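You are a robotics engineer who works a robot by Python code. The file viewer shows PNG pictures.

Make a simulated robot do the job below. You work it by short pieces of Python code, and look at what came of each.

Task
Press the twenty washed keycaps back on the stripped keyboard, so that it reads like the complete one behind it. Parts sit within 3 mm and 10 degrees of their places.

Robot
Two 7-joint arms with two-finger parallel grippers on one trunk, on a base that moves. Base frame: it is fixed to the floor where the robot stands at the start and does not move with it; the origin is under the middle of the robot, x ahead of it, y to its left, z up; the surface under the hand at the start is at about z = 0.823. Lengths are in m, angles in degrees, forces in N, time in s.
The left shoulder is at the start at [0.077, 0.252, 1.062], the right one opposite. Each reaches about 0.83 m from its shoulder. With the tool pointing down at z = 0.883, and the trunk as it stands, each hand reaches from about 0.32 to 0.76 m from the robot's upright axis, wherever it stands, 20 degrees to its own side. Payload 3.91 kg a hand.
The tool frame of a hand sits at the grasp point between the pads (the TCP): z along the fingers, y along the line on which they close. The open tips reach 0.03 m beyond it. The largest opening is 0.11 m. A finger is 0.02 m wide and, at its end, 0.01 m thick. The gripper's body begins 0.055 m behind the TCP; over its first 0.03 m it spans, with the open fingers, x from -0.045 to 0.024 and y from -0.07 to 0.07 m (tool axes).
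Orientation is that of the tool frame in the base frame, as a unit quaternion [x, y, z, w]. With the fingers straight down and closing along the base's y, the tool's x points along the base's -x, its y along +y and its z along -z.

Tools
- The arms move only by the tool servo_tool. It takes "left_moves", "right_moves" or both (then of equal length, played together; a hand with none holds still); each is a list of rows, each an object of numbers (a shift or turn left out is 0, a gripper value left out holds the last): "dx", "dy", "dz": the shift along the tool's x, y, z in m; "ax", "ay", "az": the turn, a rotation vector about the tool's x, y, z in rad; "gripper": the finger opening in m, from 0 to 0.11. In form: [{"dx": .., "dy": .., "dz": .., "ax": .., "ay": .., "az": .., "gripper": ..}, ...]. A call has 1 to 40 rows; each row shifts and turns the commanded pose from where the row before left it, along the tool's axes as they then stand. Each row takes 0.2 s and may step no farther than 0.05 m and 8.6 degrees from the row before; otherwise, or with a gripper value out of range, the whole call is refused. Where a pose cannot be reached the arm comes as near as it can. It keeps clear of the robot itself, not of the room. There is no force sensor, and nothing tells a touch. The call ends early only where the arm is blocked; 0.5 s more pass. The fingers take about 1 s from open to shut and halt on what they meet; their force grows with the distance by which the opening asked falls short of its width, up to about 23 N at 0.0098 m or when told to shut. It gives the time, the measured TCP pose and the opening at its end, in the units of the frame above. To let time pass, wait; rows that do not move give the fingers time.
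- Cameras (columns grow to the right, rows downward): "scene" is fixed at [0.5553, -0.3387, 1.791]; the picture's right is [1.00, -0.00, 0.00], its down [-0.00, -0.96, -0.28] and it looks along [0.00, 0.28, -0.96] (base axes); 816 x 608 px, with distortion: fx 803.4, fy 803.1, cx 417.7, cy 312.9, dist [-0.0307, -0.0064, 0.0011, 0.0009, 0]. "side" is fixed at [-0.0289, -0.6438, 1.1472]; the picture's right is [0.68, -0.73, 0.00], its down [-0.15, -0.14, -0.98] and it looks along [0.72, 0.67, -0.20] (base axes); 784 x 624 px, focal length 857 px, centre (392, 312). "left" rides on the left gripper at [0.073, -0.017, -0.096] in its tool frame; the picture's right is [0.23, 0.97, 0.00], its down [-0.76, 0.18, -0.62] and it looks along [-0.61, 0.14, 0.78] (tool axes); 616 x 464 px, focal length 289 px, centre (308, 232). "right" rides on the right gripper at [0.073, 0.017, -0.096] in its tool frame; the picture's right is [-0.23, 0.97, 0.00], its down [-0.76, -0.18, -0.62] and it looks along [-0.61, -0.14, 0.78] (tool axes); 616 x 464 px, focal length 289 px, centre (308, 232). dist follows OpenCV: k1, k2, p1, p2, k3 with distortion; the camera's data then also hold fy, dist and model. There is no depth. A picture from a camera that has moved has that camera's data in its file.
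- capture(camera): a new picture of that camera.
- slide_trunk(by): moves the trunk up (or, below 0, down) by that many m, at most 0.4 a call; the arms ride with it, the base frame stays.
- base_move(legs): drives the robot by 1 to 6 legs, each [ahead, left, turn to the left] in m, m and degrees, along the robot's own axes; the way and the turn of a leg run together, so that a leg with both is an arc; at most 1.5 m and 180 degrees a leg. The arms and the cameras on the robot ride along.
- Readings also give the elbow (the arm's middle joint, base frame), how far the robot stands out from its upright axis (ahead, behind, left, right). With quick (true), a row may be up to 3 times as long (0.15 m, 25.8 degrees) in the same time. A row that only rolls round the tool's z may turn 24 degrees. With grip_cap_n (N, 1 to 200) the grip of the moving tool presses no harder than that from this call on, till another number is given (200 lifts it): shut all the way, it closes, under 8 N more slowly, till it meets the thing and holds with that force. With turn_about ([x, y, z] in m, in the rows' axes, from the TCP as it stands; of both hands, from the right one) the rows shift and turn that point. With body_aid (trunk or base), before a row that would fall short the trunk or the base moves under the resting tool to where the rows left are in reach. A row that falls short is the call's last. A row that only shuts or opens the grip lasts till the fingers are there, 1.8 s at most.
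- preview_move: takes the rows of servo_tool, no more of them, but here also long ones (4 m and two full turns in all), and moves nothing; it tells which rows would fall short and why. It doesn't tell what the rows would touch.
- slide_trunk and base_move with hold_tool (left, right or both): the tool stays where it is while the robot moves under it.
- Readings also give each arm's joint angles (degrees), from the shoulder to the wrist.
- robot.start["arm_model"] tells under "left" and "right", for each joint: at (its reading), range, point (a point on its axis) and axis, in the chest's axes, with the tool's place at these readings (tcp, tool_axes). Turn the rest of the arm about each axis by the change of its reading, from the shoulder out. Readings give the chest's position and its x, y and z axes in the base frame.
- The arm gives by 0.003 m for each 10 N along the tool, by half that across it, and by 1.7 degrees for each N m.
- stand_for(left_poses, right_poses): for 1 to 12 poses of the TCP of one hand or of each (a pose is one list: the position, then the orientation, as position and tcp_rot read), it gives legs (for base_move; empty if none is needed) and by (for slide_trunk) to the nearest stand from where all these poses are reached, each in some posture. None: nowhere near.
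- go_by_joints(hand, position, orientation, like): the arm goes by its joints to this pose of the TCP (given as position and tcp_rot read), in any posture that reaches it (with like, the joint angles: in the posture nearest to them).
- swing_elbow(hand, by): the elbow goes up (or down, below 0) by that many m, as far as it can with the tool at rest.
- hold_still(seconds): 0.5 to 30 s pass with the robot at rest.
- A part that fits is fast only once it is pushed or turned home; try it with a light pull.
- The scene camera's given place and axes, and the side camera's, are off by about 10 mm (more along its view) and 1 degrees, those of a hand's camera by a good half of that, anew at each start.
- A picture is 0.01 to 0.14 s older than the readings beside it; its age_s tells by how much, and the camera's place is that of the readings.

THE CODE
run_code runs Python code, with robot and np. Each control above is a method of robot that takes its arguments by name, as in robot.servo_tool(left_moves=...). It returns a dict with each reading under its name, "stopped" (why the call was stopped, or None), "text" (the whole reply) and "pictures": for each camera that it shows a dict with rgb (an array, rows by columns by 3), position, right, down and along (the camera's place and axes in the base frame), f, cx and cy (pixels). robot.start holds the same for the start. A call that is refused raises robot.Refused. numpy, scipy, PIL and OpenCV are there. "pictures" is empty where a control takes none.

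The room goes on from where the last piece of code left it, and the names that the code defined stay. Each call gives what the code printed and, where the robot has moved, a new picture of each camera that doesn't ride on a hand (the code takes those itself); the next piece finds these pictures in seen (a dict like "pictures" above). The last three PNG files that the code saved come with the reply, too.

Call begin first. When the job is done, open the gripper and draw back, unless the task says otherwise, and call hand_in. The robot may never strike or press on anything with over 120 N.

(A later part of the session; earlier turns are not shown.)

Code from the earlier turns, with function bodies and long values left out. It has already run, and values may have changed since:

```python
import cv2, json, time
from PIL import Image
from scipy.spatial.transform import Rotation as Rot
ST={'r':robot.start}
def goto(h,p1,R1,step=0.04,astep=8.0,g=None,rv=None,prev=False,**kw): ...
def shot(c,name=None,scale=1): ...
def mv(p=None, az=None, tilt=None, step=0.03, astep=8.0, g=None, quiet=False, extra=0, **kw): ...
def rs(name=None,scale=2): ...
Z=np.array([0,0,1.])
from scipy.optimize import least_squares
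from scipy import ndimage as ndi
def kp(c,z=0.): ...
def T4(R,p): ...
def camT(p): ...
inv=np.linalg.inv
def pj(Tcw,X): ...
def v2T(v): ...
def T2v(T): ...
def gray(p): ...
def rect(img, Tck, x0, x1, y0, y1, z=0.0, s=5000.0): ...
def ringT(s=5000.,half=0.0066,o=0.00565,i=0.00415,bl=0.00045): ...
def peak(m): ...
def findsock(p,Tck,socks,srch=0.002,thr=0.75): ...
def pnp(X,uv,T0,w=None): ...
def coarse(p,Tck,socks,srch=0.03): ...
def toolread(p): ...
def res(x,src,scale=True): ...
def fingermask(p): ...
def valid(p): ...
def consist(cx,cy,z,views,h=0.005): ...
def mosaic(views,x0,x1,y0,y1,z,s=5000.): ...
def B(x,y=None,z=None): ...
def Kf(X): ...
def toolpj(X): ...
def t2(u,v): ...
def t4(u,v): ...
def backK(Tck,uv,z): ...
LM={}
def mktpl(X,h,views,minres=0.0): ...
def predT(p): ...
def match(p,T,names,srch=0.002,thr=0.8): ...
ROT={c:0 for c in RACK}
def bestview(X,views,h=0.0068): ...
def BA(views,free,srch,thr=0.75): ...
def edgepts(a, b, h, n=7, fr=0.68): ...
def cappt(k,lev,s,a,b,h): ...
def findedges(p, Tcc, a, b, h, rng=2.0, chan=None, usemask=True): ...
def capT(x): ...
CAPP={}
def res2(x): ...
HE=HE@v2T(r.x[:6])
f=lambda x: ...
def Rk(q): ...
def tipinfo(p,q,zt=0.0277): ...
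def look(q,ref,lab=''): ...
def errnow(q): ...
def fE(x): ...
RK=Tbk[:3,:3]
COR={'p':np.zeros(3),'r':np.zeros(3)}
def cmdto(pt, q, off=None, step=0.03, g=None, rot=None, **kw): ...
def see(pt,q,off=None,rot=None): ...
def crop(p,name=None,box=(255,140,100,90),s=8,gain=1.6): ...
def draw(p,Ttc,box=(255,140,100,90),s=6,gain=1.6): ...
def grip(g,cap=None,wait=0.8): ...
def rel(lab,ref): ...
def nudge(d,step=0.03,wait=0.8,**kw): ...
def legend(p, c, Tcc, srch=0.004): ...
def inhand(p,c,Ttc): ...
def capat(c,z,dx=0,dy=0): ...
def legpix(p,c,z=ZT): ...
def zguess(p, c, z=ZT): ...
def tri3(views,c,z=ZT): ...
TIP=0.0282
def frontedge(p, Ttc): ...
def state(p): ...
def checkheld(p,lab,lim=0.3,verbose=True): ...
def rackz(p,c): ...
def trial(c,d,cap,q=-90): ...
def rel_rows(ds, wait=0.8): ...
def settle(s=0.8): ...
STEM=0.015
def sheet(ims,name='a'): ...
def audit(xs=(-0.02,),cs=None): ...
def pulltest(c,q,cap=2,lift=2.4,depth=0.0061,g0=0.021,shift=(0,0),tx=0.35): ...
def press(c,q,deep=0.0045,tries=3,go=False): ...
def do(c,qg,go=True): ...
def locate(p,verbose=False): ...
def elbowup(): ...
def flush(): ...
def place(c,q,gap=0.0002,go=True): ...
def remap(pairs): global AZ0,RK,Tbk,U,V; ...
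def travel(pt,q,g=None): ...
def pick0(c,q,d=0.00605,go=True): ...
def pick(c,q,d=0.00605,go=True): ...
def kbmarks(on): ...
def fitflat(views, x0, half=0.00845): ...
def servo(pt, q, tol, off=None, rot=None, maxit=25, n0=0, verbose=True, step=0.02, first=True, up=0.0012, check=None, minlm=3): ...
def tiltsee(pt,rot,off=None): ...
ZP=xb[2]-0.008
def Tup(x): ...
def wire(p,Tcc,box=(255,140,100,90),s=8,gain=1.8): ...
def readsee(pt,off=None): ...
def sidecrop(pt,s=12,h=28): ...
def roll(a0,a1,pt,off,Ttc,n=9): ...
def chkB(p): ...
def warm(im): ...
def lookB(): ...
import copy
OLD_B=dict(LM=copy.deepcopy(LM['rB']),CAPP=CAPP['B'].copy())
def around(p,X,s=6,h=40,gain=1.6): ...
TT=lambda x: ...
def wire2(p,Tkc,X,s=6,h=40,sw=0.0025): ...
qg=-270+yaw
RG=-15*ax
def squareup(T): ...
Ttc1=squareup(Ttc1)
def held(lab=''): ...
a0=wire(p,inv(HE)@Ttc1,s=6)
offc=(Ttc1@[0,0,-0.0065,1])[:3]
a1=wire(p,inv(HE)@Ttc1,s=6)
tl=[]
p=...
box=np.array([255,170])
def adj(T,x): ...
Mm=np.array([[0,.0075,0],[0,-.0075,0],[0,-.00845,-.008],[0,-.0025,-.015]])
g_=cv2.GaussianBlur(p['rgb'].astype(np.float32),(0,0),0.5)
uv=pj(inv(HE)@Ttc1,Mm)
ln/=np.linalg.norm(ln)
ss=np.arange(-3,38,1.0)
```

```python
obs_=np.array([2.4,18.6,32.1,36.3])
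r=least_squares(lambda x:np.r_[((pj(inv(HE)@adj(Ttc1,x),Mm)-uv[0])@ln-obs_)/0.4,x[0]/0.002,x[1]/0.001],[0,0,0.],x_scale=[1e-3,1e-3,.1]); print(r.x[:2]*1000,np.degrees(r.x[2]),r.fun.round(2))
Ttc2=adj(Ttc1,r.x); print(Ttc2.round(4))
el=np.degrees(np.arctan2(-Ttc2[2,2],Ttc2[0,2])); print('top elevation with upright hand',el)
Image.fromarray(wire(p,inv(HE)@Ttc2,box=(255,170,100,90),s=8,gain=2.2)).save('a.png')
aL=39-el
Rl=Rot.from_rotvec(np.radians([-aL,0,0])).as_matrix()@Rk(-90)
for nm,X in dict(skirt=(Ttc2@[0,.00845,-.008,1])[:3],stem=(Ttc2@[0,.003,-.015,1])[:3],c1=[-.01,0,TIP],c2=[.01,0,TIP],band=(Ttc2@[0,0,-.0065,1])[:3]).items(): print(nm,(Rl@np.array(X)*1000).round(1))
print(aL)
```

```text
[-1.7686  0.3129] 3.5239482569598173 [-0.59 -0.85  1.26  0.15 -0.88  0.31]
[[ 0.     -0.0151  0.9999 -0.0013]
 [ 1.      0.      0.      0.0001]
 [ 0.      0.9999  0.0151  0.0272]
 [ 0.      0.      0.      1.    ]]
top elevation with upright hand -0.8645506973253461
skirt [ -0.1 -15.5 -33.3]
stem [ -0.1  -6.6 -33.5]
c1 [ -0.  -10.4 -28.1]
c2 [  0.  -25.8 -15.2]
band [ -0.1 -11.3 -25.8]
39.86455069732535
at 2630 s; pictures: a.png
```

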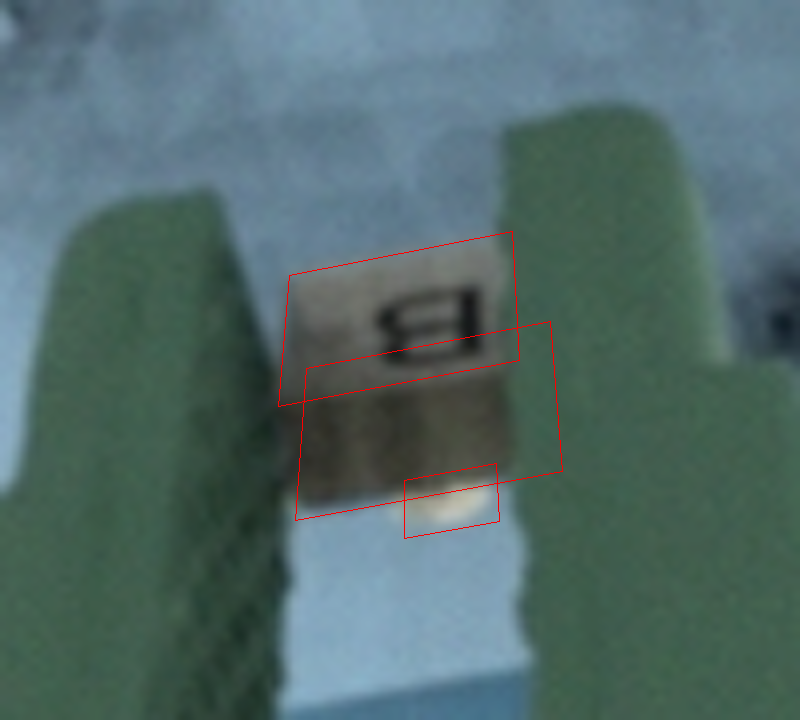

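```python
r=least_squares(lambda x:np.r_[((pj(inv(HE)@adj(Ttc1,x),Mm)-uv[0])@ln-obs_)/0.5,x[0]/0.0006,x[1]/0.001],[0,0,0.],x_scale=[1e-3,1e-3,.1]); print(r.x[:2]*1000,np.degrees(r.x[2]),r.fun.round(2))
Ttc2=adj(Ttc1,r.x); el=np.degrees(np.arctan2(-Ttc2[2,2],Ttc2[0,2])); aL=39-el; print(el,aL)
offc=(Ttc2@[0,0,-0.0065,1])[:3]; kbmarks(False)
W_=lambda p:wire(p,inv(HE)@Ttc2,box=(255,170,100,90),s=5,gain=2.2)
tl=[W_(p)]
H1=np.array([0.028,0.189,0.015])
cmdto(H1,-270,off=offc,step=0.005); held()
cmdto(H1,-90,off=offc,step=0.005,astep=4); settle(); held(); tl.append(W_(rs()))
for a in np.linspace(0,-aL,5)[1:]:
    cmdto(H1,-90,off=offc,rot=np.array([a,0,0.]),step=0.004,astep=3.5); held()
settle(); p,e,er=see(H1,-90,offc,np.array([-aL,0,0.])); tl.append(W_(p)); print(e*1000,er,p['nlm'],ST['r']['right_joint angles'],ST['r']['right_elbow'])
Image.fromarray(np.hstack(tl)).save('a.png'); Image.fromarray(sidecrop(H1,s=12,h=30)).save('b.png')
```

```text
[-0.8036 -0.9467] 3.620465950422237 [-1.07 -0.87  1.11  0.23 -1.34 -0.95]
-0.7680330038629252 39.768033003862925
cmd [ 0.6445 -0.1332  0.8757] az -47.5 err mm [-2.6  3.2  1.3] deg [0.2  0.11 0.23] open 0.0163 j7 89.7 elb [0.3984, -0.3162, 1.0872] stop None
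cmd [ 0.635  -0.1233  0.8757] az 132.5 err mm [-1.5  2.6  2.9] deg [-0.21  0.04  0.23] open 0.0163 j7 -87.6 elb [0.3969, -0.3129, 1.0862] stop None
cmd [ 0.6381 -0.1266  0.8765] az 132.5 err mm [-1.9  4.1  2.4] deg [ 0.12 -0.3   0.12] open 0.0163 j7 -94.8 elb [0.4022, -0.314, 1.0823] stop None
cmd [ 0.6413 -0.13    0.8765] az 132.5 err mm [-0.8  3.7  2.8] deg [ 0.09 -0.04  0.09] open 0.0163 j7 -101.2 elb [0.4098, -0.3092, 1.0689] stop None
[-0.7627 -0.1634 -0.2343] [-0.0212 -0.2157  0.0247] 14 [67.9, 84.0, -36.2, 74.4, -57.7, 104.0, -110.2] [0.432, -0.2911, 1.035]
at 2648 s; pictures: scene, side, a.png, b.png
```

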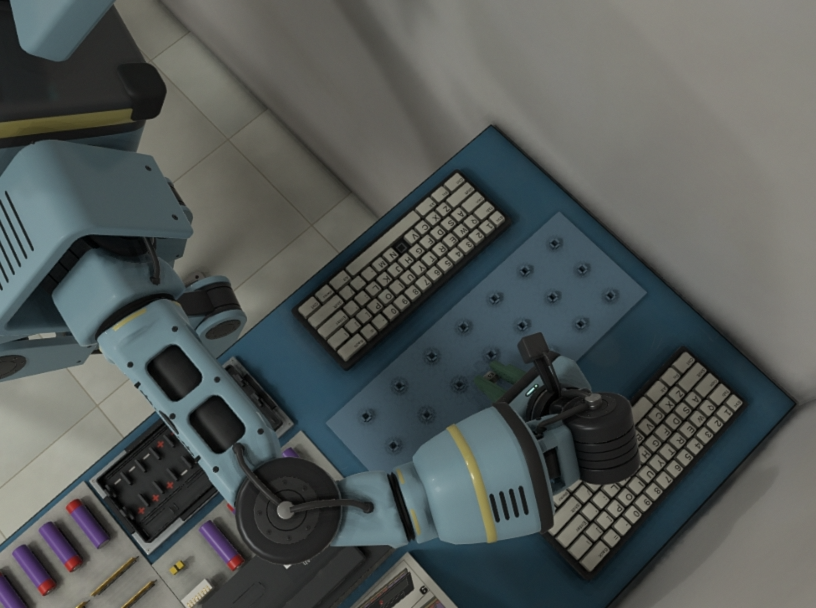

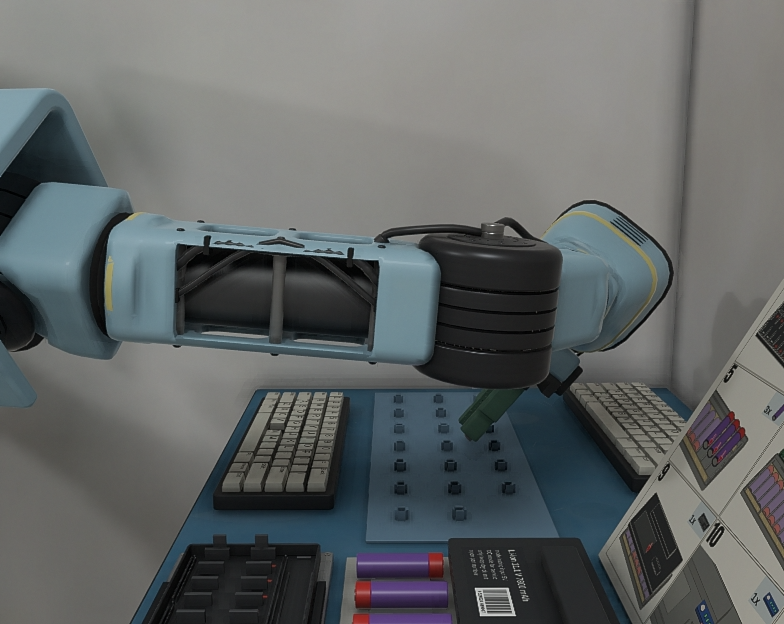

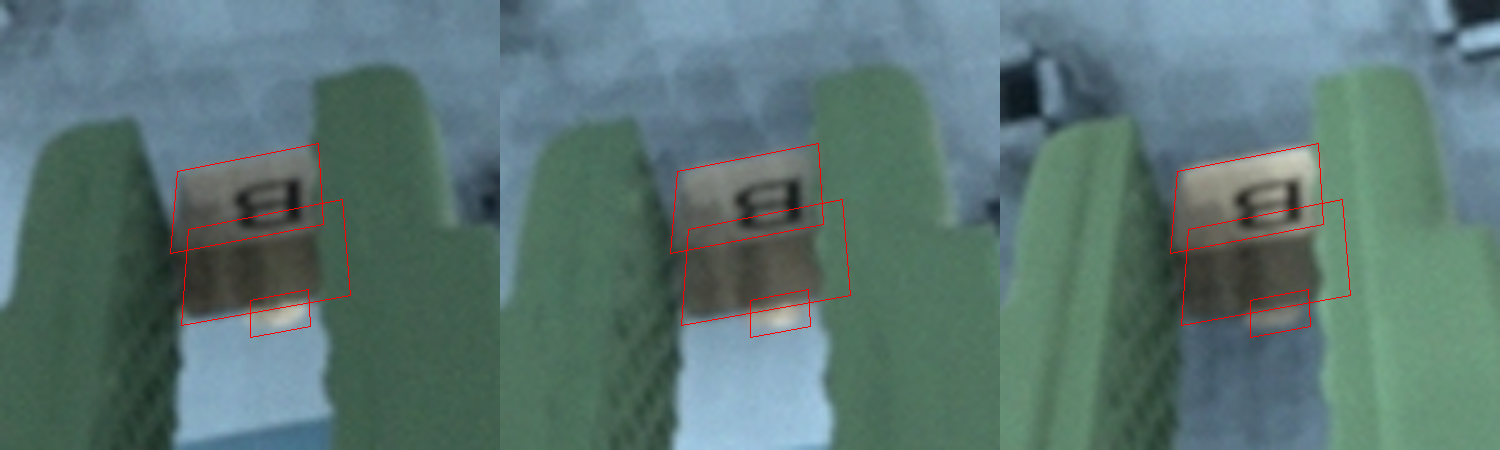

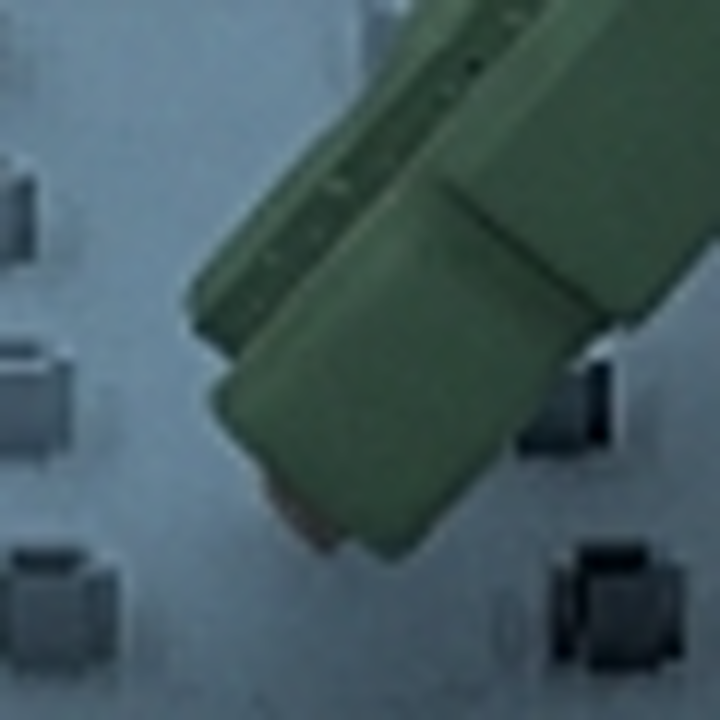

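```python
RL=np.array([-aL,0,0.]); L1=np.array([0.028,0.189,ZP+0.0079])
p,e,good=servo(L1+[0,0,0.004],-90,[1.5,1.5,0.7],off=offc,rot=RL,step=0.003); held()
p,e,good=servo(L1,-90,[1.5,1.5,0.5],off=offc,rot=RL,step=0.002); held()
tl=[W_(p)]; s_=[sidecrop(L1,s=9,h=30)]
Tlay=p['Tkt']@Ttc2
grip(0.028); p=rs(); tl.append(W_(p))
rel_rows([Z*0.003,Z*0.005,Z*0.008,Z*0.01,Z*0.01]); p=rs(); locate(p); s_.append(sidecrop(L1,s=9,h=30))
tl.append(cv2.resize(wire2(p,Tlay,L1),(450,450)))
Image.fromarray(np.hstack(tl)).save('a.png'); Image.fromarray(np.hstack(s_)).save('b.png'); print(Tlay.round(4))
```

```text
cmd [ 0.6473 -0.1366  0.8579] az 132.5 err mm [-1.6  4.6  1.8] deg [ 0.09 -0.18  0.31] open 0.0163 j7 -111.7 elb [0.4298, -0.2924, 1.0285] stop None
   servo 1 tries, last [0.42, 0.47, -0.04] rot [ 0.03 -0.18  0.02] lm 13 res 0.17 
cmd [ 0.6473 -0.1366  0.8539] az 132.5 err mm [-2.   3.8  1.9] deg [ 0.25 -0.09  0.25] open 0.0163 j7 -111.8 elb [0.4304, -0.2899, 1.0283] stop None
   servo 2 tries, last [-0.5, 0.1, -0.28] rot [ 0.   -0.16  0.02] lm 12 res 0.20 
[[-1.      0.0023 -0.0014  0.0279]
 [-0.0003 -0.6293 -0.7772  0.1844]
 [-0.0027 -0.7771  0.6293 -0.0009]
 [ 0.      0.      0.      1.    ]]
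at 2657 s; pictures: scene, side, a.png, b.png
```

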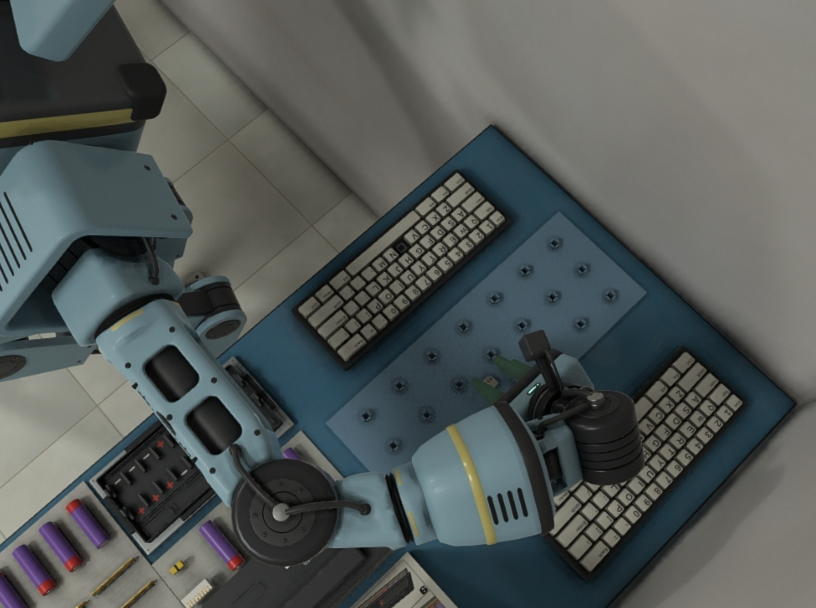

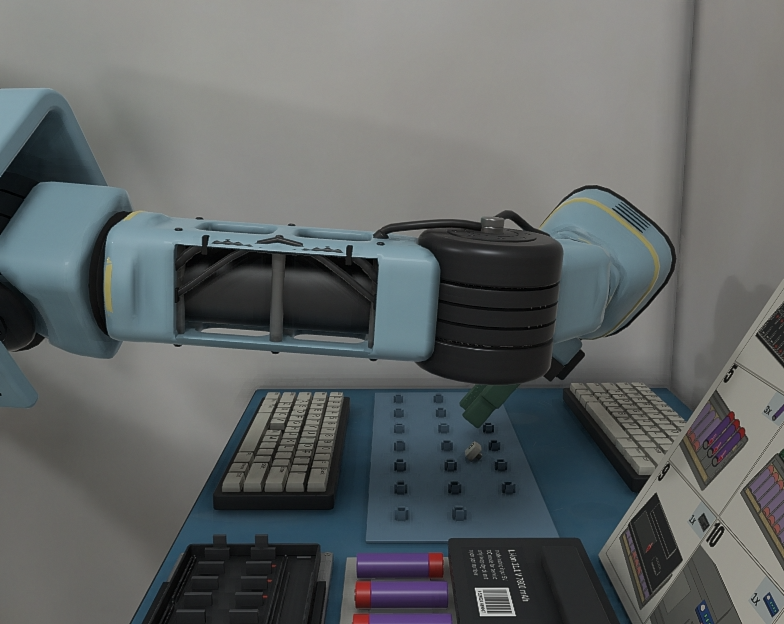

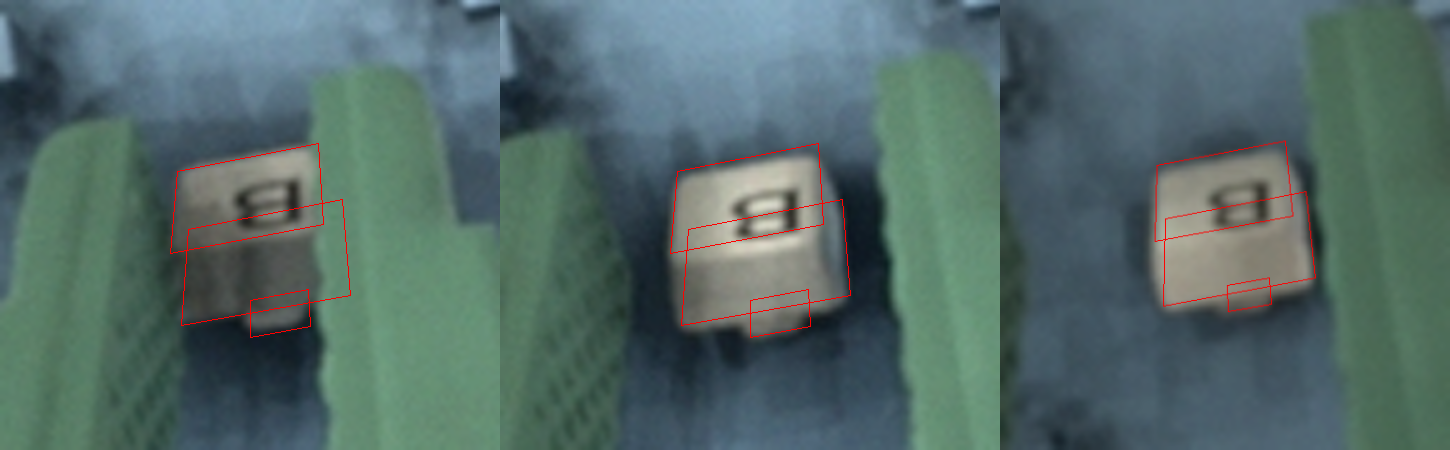

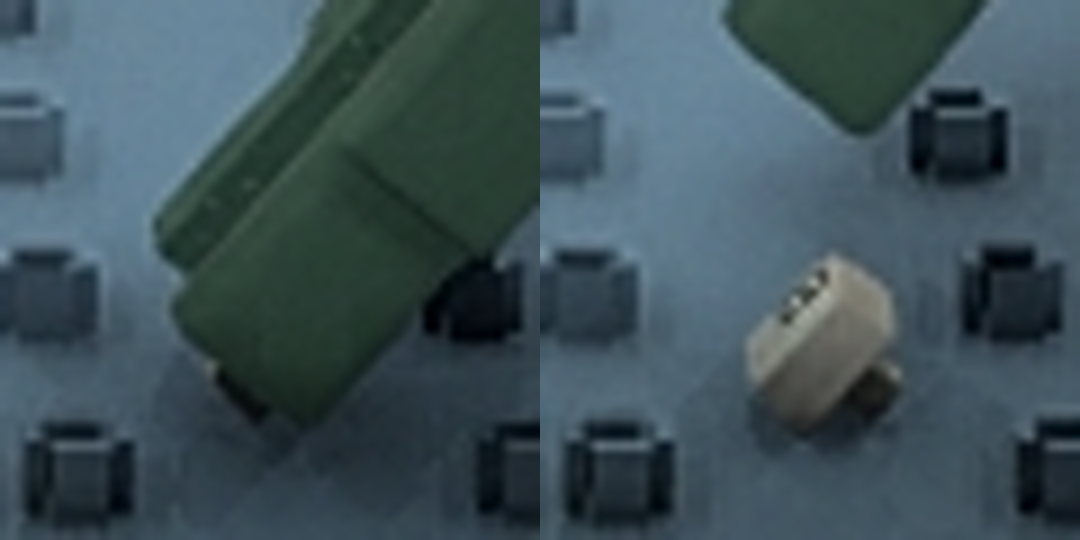

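```python
LM['rB']=copy.deepcopy(OLD_B['LM']); CAPP['B']=OLD_B['CAPP'].copy(); ROT['B']=0; LM['rB']['on']=False; LM['hU']['on']=True
H2=np.array([0.028,0.189,0.035])
cmdto(H2,-90,rot=RL,step=0.01)
for a in (-30,-20,-10): cmdto(H2,-90,rot=np.array([a,0,0.]),step=0.01,g=0.07)
vsB=[]
for q,pt in ((-90,[0.028,0.189,0.02]),(-90,[0.028,0.235,0.02]),(-180,[0.03,0.185,0.02]),(-270,[0.028,0.175,0.02]),(-180,[0.06,0.165,0.02])):
    cmdto(pt,q,step=0.02); settle(); p=rs(); locate(p); vsB.append(p); print(q,p['nlm'],round(p['res'],2))
def fit6(views,T0,it=(3,1.5,1.5),uselg=True):
    T=T0.copy()
    for rng_ in it:
        ob=[];lo=[]
        for p in views:
            e=findedges(p,p['Tck']@T,0.0075,0.00845,0.008,rng_); ob.append((p,e))
            Tc=p['Tck']@T; cam=inv(Tc)[:3,3]
            if uselg and cam[2]/np.linalg.norm(cam)>0.5:
                lg=legend(p,'B',Tc)
                if lg is not None and lg[2]>0.8: lo.append((p,pj(Tc,LGC+[lg[0]/1000,lg[1]/1000,0])[0]))
        mk=lambda y:T@T4(Rot.from_rotvec(y[3:]).as_matrix(),y[:3])
        f=lambda y:np.concatenate([((pj(p['Tck']@mk(y),cappt(e['k'],e['lev'],e['s'],0.0075,0.00845,0.008))-e['uv'])*e['n']).sum(1) for p,e in ob]+[3*(pj(p['Tck']@mk(y),LGC)[0]-uv) for p,uv in lo])
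        r=least_squares(f,np.zeros(6),loss='cauchy',f_scale=0.3,x_scale=[1e-3]*3+[.1]*3); T=mk(r.x)
    print('fit',(T[:3,3]*1000).round(2),np.degrees(Rot.from_matrix(T[:3,:3]).as_rotvec()).round(1),len(r.fun),len(lo),np.median(abs(r.fun)).round(2)); return T
LGC=np.array([-0.002,0.002,0])
Tm=fit6(vsB,T4(Rot.from_euler('x',48,degrees=True).as_matrix(),[0.0279,0.1850,-0.0010]))
t=[wire2(p,Tm,L1) for p in vsB]
Image.fromarray(np.vstack([np.hstack(t[:3]),np.hstack(t[3:]+[t[0]*0])])).save('a.png')
print('skirt edge z',(Tm@[0,-.00845,-.008,1])[2],'stem edge z',(Tm@[0,-.0025,-.015,1])[2],ZP)
```

```text
cmd [ 0.6523 -0.1429  0.8915] az 132.5 err mm [-2.6  4.1  2.8] deg [ 0.13 -0.08  0.33] open 0.0284 j7 -109.9 elb [0.4288, -0.2903, 1.0385] stop None
cmd [ 0.6497 -0.14    0.8942] az 132.5 err mm [-1.8  3.8  1.9] deg [ 0.19 -0.24  0.3 ] open 0.07 j7 -106.3 elb [0.419, -0.3023, 1.0561] stop None
cmd [ 0.6466 -0.1367  0.8963] az 132.5 err mm [-1.7  3.5  3.8] deg [ 0.06 -0.17  0.45] open 0.07 j7 -101.6 elb [0.4098, -0.3088, 1.0689] stop None
cmd [ 0.6434 -0.1332  0.8976] az 132.5 err mm [-1.5  2.6  3.8] deg [ 0.14 -0.27  0.53] open 0.07 j7 -96.0 elb [0.4008, -0.3133, 1.0813] stop None
-90 12 0.13
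-90 7 0.11
cmd [ 0.6359 -0.1281  0.883 ] az 42.5 err mm [-2.6  3.1  3. ] deg [ 0.3  -0.19  0.07] open 0.07 j7 1.5 elb [0.3922, -0.3192, 1.0931] stop None
-180 8 0.17
-270 16 0.12
-180 6 0.13
fit [ 28.41 185.19  -1.66] [50.5 -0.8 -1.5] 142 3 0.14
skirt edge z -0.013265928033143345 stem edge z -0.013127629994198324 -0.01313452417288864
at 2674 s; pictures: scene, side, a.png
```

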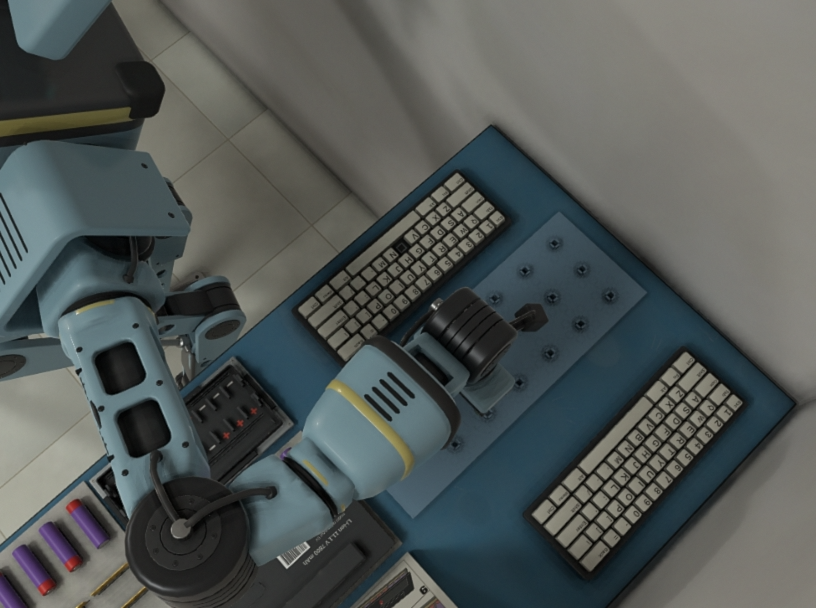

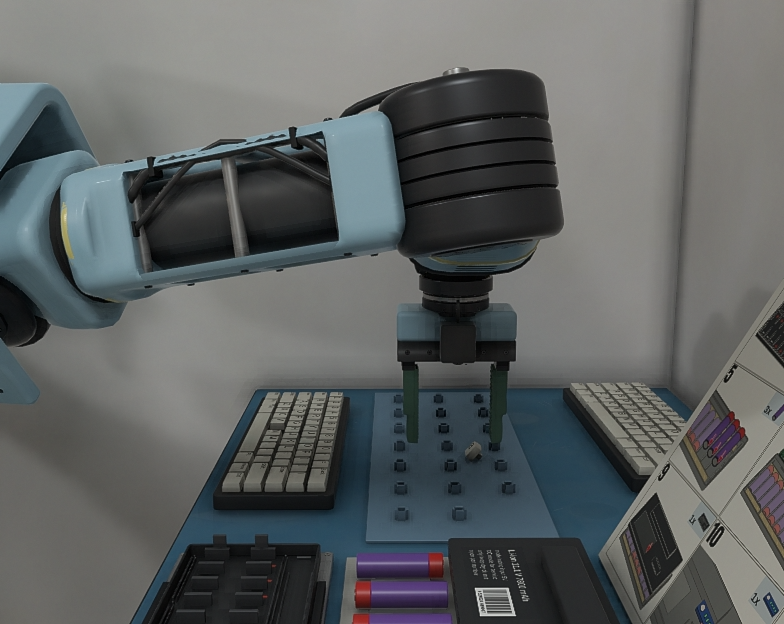

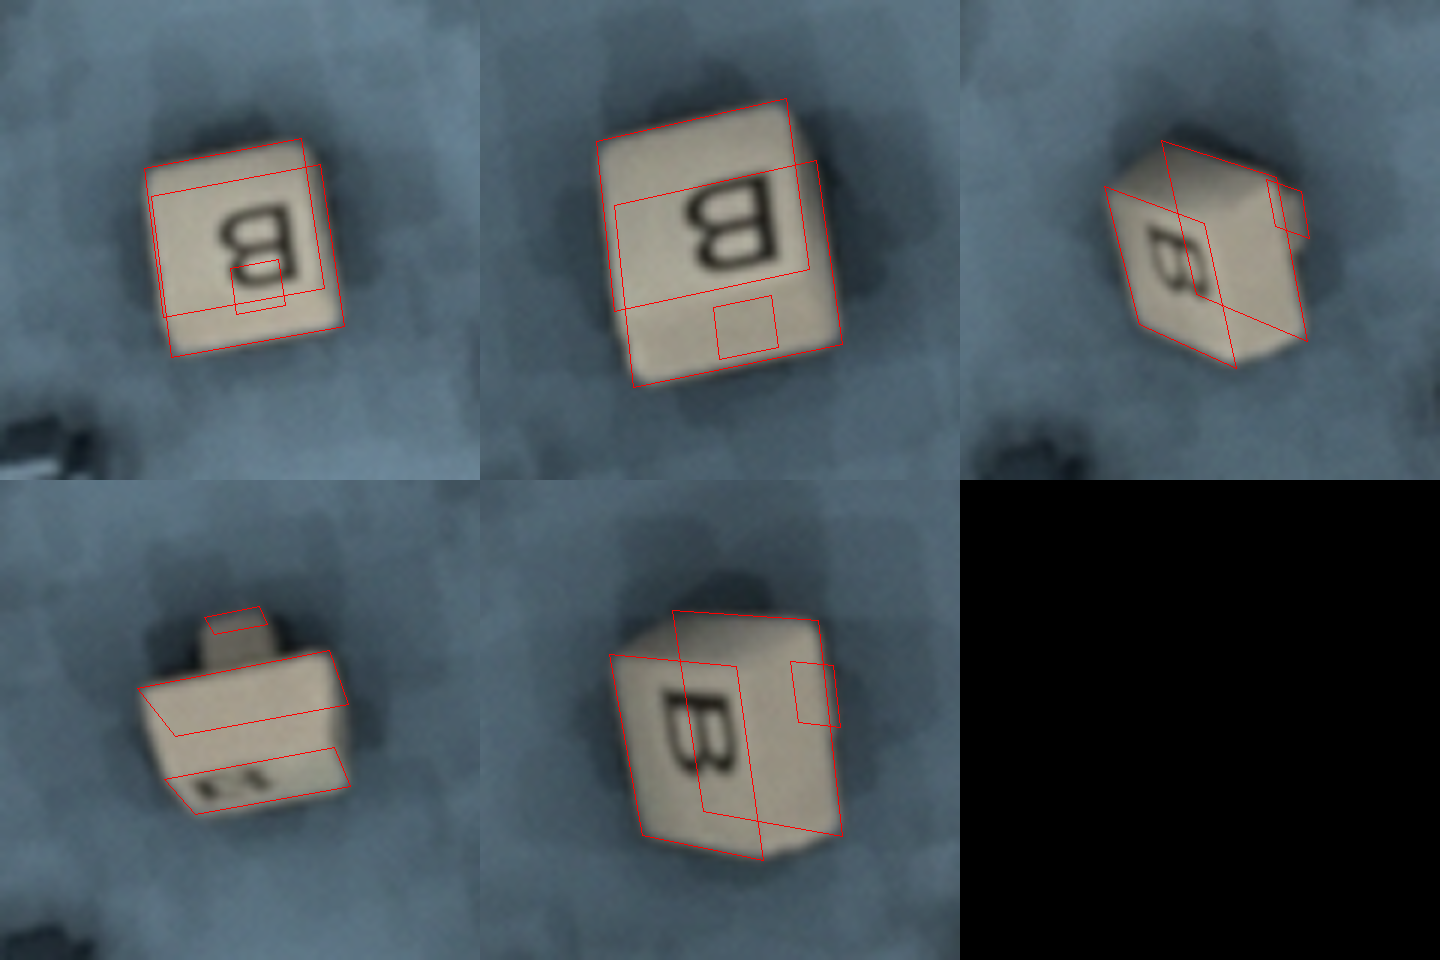

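```python
yaw=np.degrees(np.arctan2(Tm[1,0],Tm[0,0])); print('yaw',yaw)
PG=(Tm@[0,0,-0.0065,1])[:3]; PG[1]-=0.0005; PG[2]=-0.009; RG=np.array([10.,0,0]); print(PG)
cmdto([0.028,0.189,0.025],-180,step=0.02); cmdto([0.028,0.189,0.025],-90,step=0.02,g=0.028)
qg=-90+yaw
p,e,good=servo(PG+[0,-0.002,0.018],qg,[1,1,1],rot=RG,step=0.005)
p,e,good=servo(PG+[0,0,0.005],qg,[1,1,1],rot=RG,step=0.004)
p,e,good=servo(PG,qg,[0.8,0.4,0.6],rot=RG,step=0.003); assert good
t0_=[wire2(p,Tm,L1,s=5,h=50),sidecrop(PG+[0,0,0.005],s=10,h=25)]; T0=p['Tkt']; print(legend(p,'B',p['Tck']@Tm))
w=grip(0.0,4,1.2); p=rs(); T=locate(p); print(w,p['nlm'],((T-T0)[:3,3]*1000).round(2))
Ttc3=inv(T)@Tm; print(inhand(p,'B',Ttc3))
t1_=[wire2(p,Tm,L1,s=5,h=50),sidecrop(PG+[0,0,0.005],s=10,h=25)]
Image.fromarray(np.vstack([np.hstack(t0_),np.hstack(t1_)])).save('a.png'); print(Ttc3.round(4))
```

```text
yaw -1.660015089182675
[ 0.0286  0.1897 -0.009 ]
cmd [ 0.6401 -0.1296  0.888 ] az 42.5 err mm [-1.4  3.6  2.5] deg [ 0.26 -0.08  0.22] open 0.07 j7 0.9 elb [0.3947, -0.3155, 1.0908] stop None
cmd [ 0.6401 -0.1296  0.888 ] az 132.5 err mm [-3.   2.2  2.2] deg [ 0.21 -0.15  0.12] open 0.0275 j7 -89.4 elb [0.3926, -0.3171, 1.0921] stop None
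cmd [ 0.6354 -0.1255  0.8716] az 130.8 err mm [-1.1  3.8  3.3] deg [ 0.17 -0.06  0.07] open 0.0276 j7 -79.3 elb [0.3931, -0.3183, 1.0894] stop None
   servo 2 tries, last [-0.33, -0.9, 0.03] rot [-0.28  0.24 -0.26] lm 10 res 0.10 
   servo 1 tries, last [-0.93, 0.03, 0.77] rot [-0.3   0.22 -0.27] lm 9 res 0.18 
cmd [ 0.637  -0.1265  0.8527] az 130.8 err mm [-2.   3.6  2.7] deg [ 0.41 -0.04  0.24] open 0.0276 j7 -79.1 elb [0.3964, -0.3143, 1.0851] stop None
   servo 7 tries, last [0.39, -0.19, -0.18] rot [-0.28  0.28 -0.21] lm 8 res 0.08 
[0.0278 0.1417 0.9517]
0.0164 8 [0.03 0.05 0.03]
(array([ 0.0026, -0.0001,  0.0202]), array([0.4146, 0.3562, 0.9412]))
[[-0.0053 -0.7572  0.6532  0.0029]
 [-0.9999  0.011   0.0046  0.0003]
 [-0.0107 -0.6531 -0.7572  0.0205]
 [ 0.      0.      0.      1.    ]]
at 2694 s; pictures: scene, side, a.png
```

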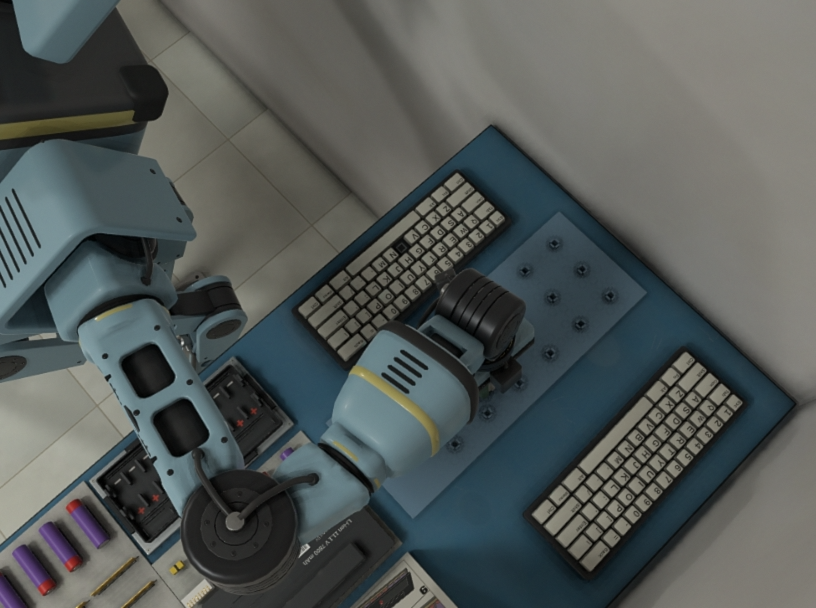

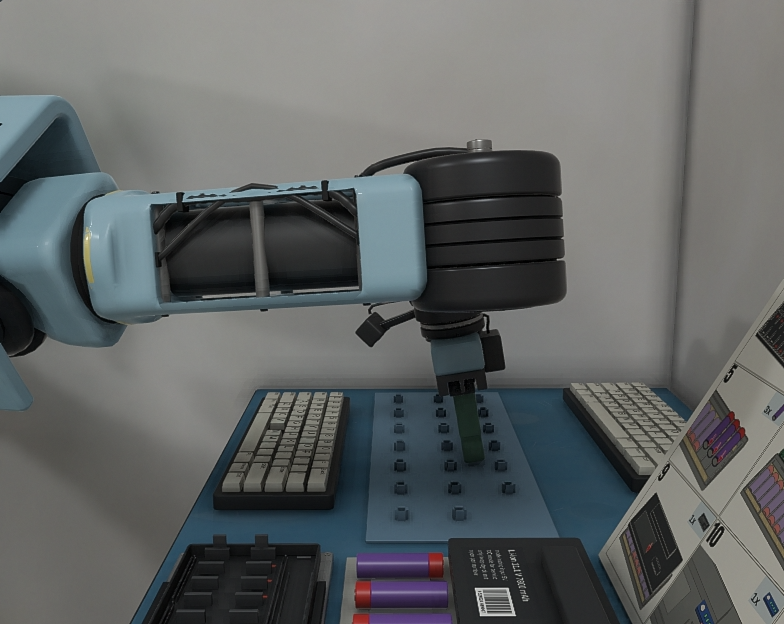

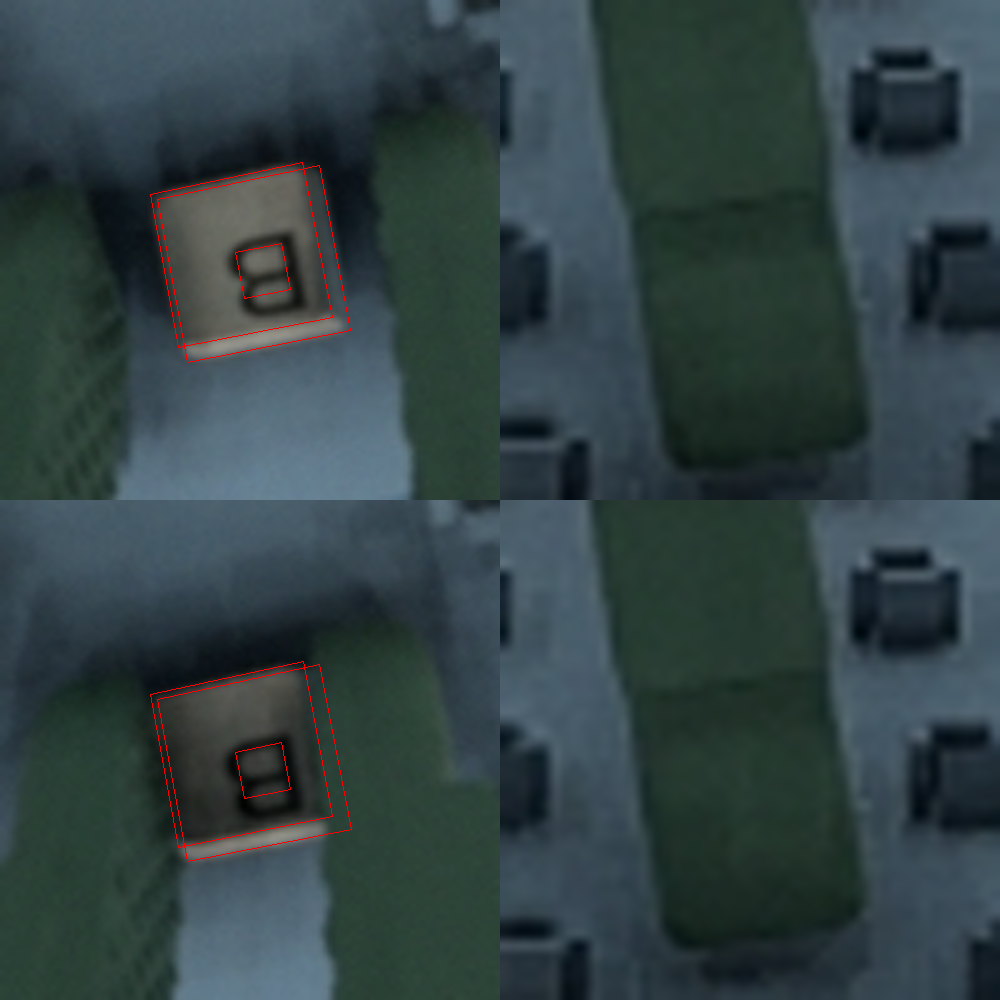

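```python
TtcB=squareup(Ttc3); o,lg=inhand(p,'B',TtcB); TtcB[:3,3]=o; print(inhand(p,'B',TtcB))
offs=(TtcB@[0,0,-STEM,1])[:3]; aU=np.degrees(np.arctan2(TtcB[0,2],-TtcB[2,2])); print(aU,offs)
def slipB(lab):
    p=rs(); o,lg=inhand(p,'B',TtcB); print(lab,None if lg is None else lg.round(2),held()); return p
for k in range(4): rel_rows([Z*0.002]*3,0.5); slipB('lift')
HO=LM['hB']['X'].copy(); RM=np.array([-aU,0,0])
H3=HO+[0,0,0.014]
cmdto([0.028,0.138,H3[2]+0.002],-90,off=offs,rot=RG,step=0.004); settle(0.5); slipB('mid')
for a in np.linspace(10,-aU,6)[1:]:
    cmdto([0.028,0.138,H3[2]+0.002],-90,off=offs,rot=np.array([a,0,0.]),step=0.004,astep=3.5); settle(0.5); slipB('roll %.0f'%a)
cmdto(H3,-90,off=offs,rot=RM,step=0.004); settle(); p=slipB('over holder')
p,e,er=see(H3,-90,offs,RM); print(e*1000,er,p['nlm'],p['res'],ST['r']['right_elbow'])
Image.fromarray(np.hstack([wire(p,inv(HE)@TtcB,box=(255,150,100,100),s=6),sidecrop(H3,s=10,h=30)])).save('a.png')
```

```text
(array([ 0.0027, -0.0001,  0.0202]), array([ 0.0001, -0.003 ,  0.9454]))
40.78431295132721 [-0.0071 -0.0001  0.0316]
lift [-0.    0.    0.95] 0.0164
lift [-0.01 -0.01  0.95] 0.0164
lift [0.   0.   0.95] 0.0164
lift [-0.   -0.    0.94] 0.0164
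cmd [ 0.5958 -0.0813  0.8765] az 132.5 err mm [-1.8  3.2  3.5] deg [ 0.38 -0.23 -0.07] open 0.0164 j7 -69.8 elb [0.4001, -0.3119, 1.0814] stop None
mid [0.   0.01 0.94] 0.0164
roll -0 [-0.    0.    0.94] 0.0164
cmd [ 0.6034 -0.0895  0.879 ] az 132.5 err mm [-2.   3.   3.4] deg [ 0.36 -0.29  0.36] open 0.0164 j7 -86.7 elb [0.3959, -0.3184, 1.0903] stop None
roll -10 [-0.01  0.01  0.94] 0.0164
cmd [ 0.6073 -0.0937  0.8787] az 132.5 err mm [-0.5  4.   2.6] deg [ 0.37 -0.39  0.33] open 0.0164 j7 -94.3 elb [0.3938, -0.3147, 1.0857] stop None
roll -20 [0.01 0.01 0.94] 0.0164
roll -31 [0.02 0.02 0.92] 0.0164
roll -41 [0.04 0.   0.93] 0.0164
cmd [ 0.6182 -0.0649  0.8732] az 132.5 err mm [-2.5  3.3  2.8] deg [ 0.17 -0.16  0.26] open 0.0164 j7 -98.9 elb [0.4284, -0.2915, 1.0322] stop None
over holder [0.03 0.01 0.93] 0.0164
[-0.2197 -1.7738  1.1807] [-0.0786 -0.0558 -0.1367] 5 0.09310950947281595 [0.4284, -0.2915, 1.0322]
at 2714 s; pictures: scene, side, a.png
```

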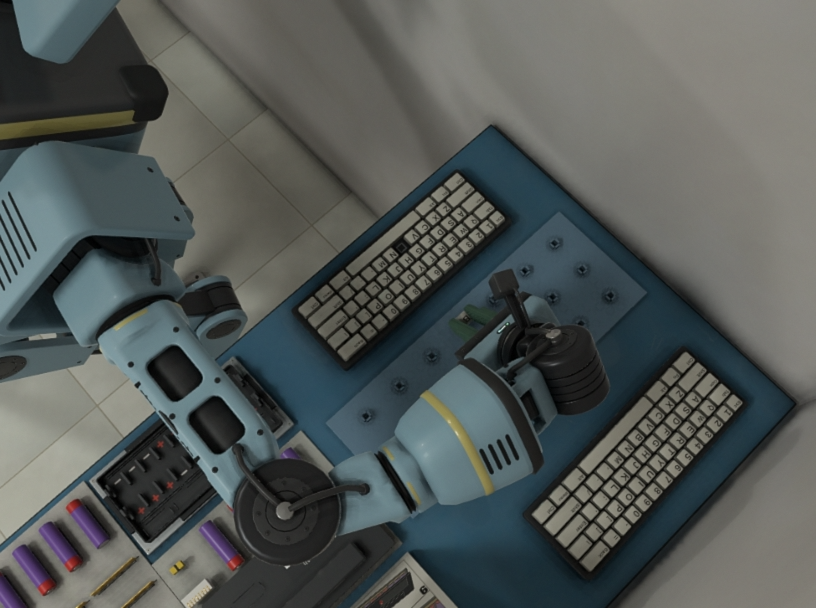

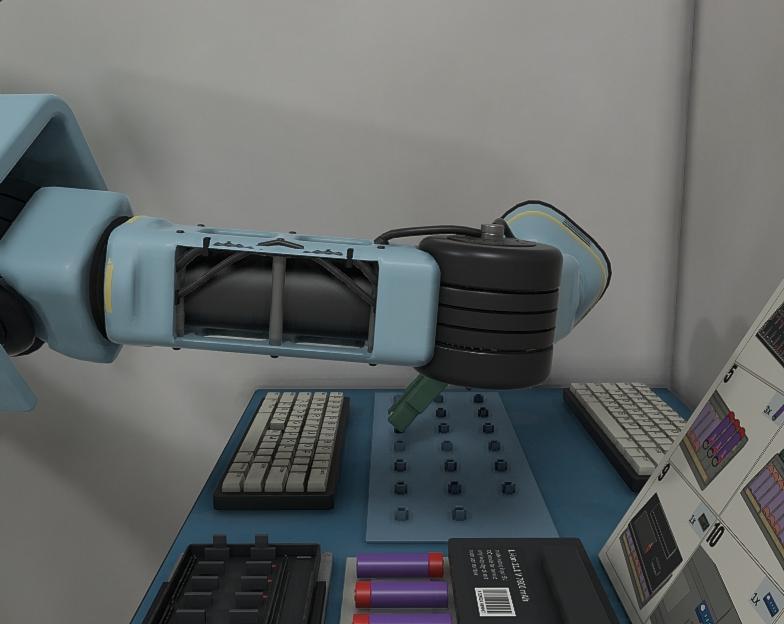

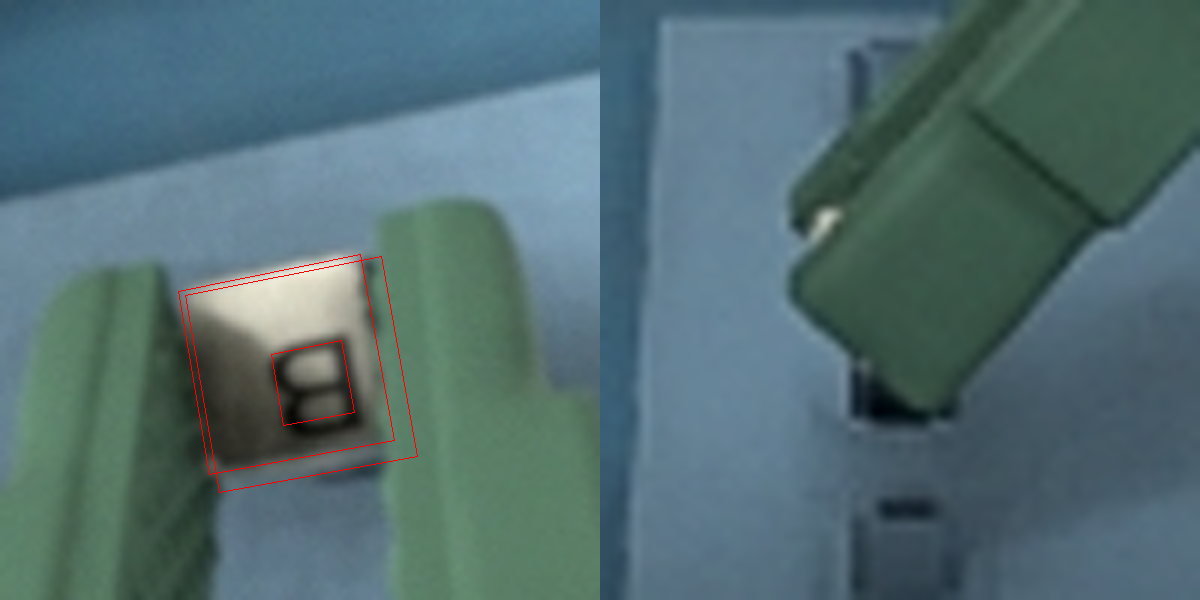

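```python
AIM=HO.copy()
p,e,good=servo(AIM+[0,0,0.004],-90,[0.8,0.8,0.8],off=offs,rot=RM,step=0.003,check=chkB)
inside=False
for a in range(8):
    p,e=lookB()
    if e[2]<0.0008:
        d=np.r_[-e[:2]*0.6,0.0015-e[2]]; COR['p'][:2]-=d[:2]; rel_rows([RK@d])
    p,e,good=servo(AIM+[0,0,0.0015],-90,[0.4,0.4,0.7],off=offs,rot=RM,step=0.003,check=chkB,first=False)
    e=e+[0,0,0.0015]
    d=np.r_[-e[:2]*0.5,-0.0003-e[2]]; COR['p'][:2]-=d[:2]; rel_rows([RK@d])
    p,e=lookB()
    if np.abs(e[:2]).max()<=0.00045: inside=True; break
assert inside
for k in range(6):
    d=np.r_[-e[:2]*0.4,-0.0012]; COR['p'][:2]-=d[:2]; rel_rows([RK@d])
    p,e=lookB()
    if e[2]<-0.0040: break
Image.fromarray(np.hstack([wire(p,inv(HE)@TtcB,box=(255,150,100,100),s=6),sidecrop(HO,s=10,h=30)])).save('a.png')
```

```text
cmd [ 0.6182 -0.0649  0.8632] az 132.5 err mm [-2.3  4.   2.6] deg [ 0.17 -0.16  0.26] open 0.0164 j7 -99.9 elb [0.4286, -0.294, 1.0318] stop None
   servo 2 tries, last [0.09, 0.31, -0.03] rot [-0.08 -0.07 -0.14] lm 5 res 0.06 
   [-0.31 -0.08  4.03] [-0.08 -0.07 -0.14] [0.02 0.   0.94] 0.0164
   servo 2 tries, last [0.12, 0.3, -0.48] rot [-0.06 -0.07 -0.15] lm 5 res 0.08 
   [-0.34 -0.1  -0.4 ] [-0.05 -0.08 -0.15] [0.02 0.   0.94] 0.0164
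   [ 0.4   0.7  -1.35] [-0.09 -0.05 -0.16] [0.03 0.01 0.94] 0.0164
   [ 0.07  0.36 -2.7 ] [-0.12 -0.07 -0.15] [0.03 0.01 0.94] 0.0164
   [ 0.24 -0.14 -3.66] [ 0.01 -0.1  -0.15] [0.03 0.01 0.94] 0.0164
   [ 0.13 -0.11 -4.71] [-0.12 -0.08 -0.14] [0.03 0.01 0.94] 0.0164
at 2725 s; pictures: scene, side, a.png
```

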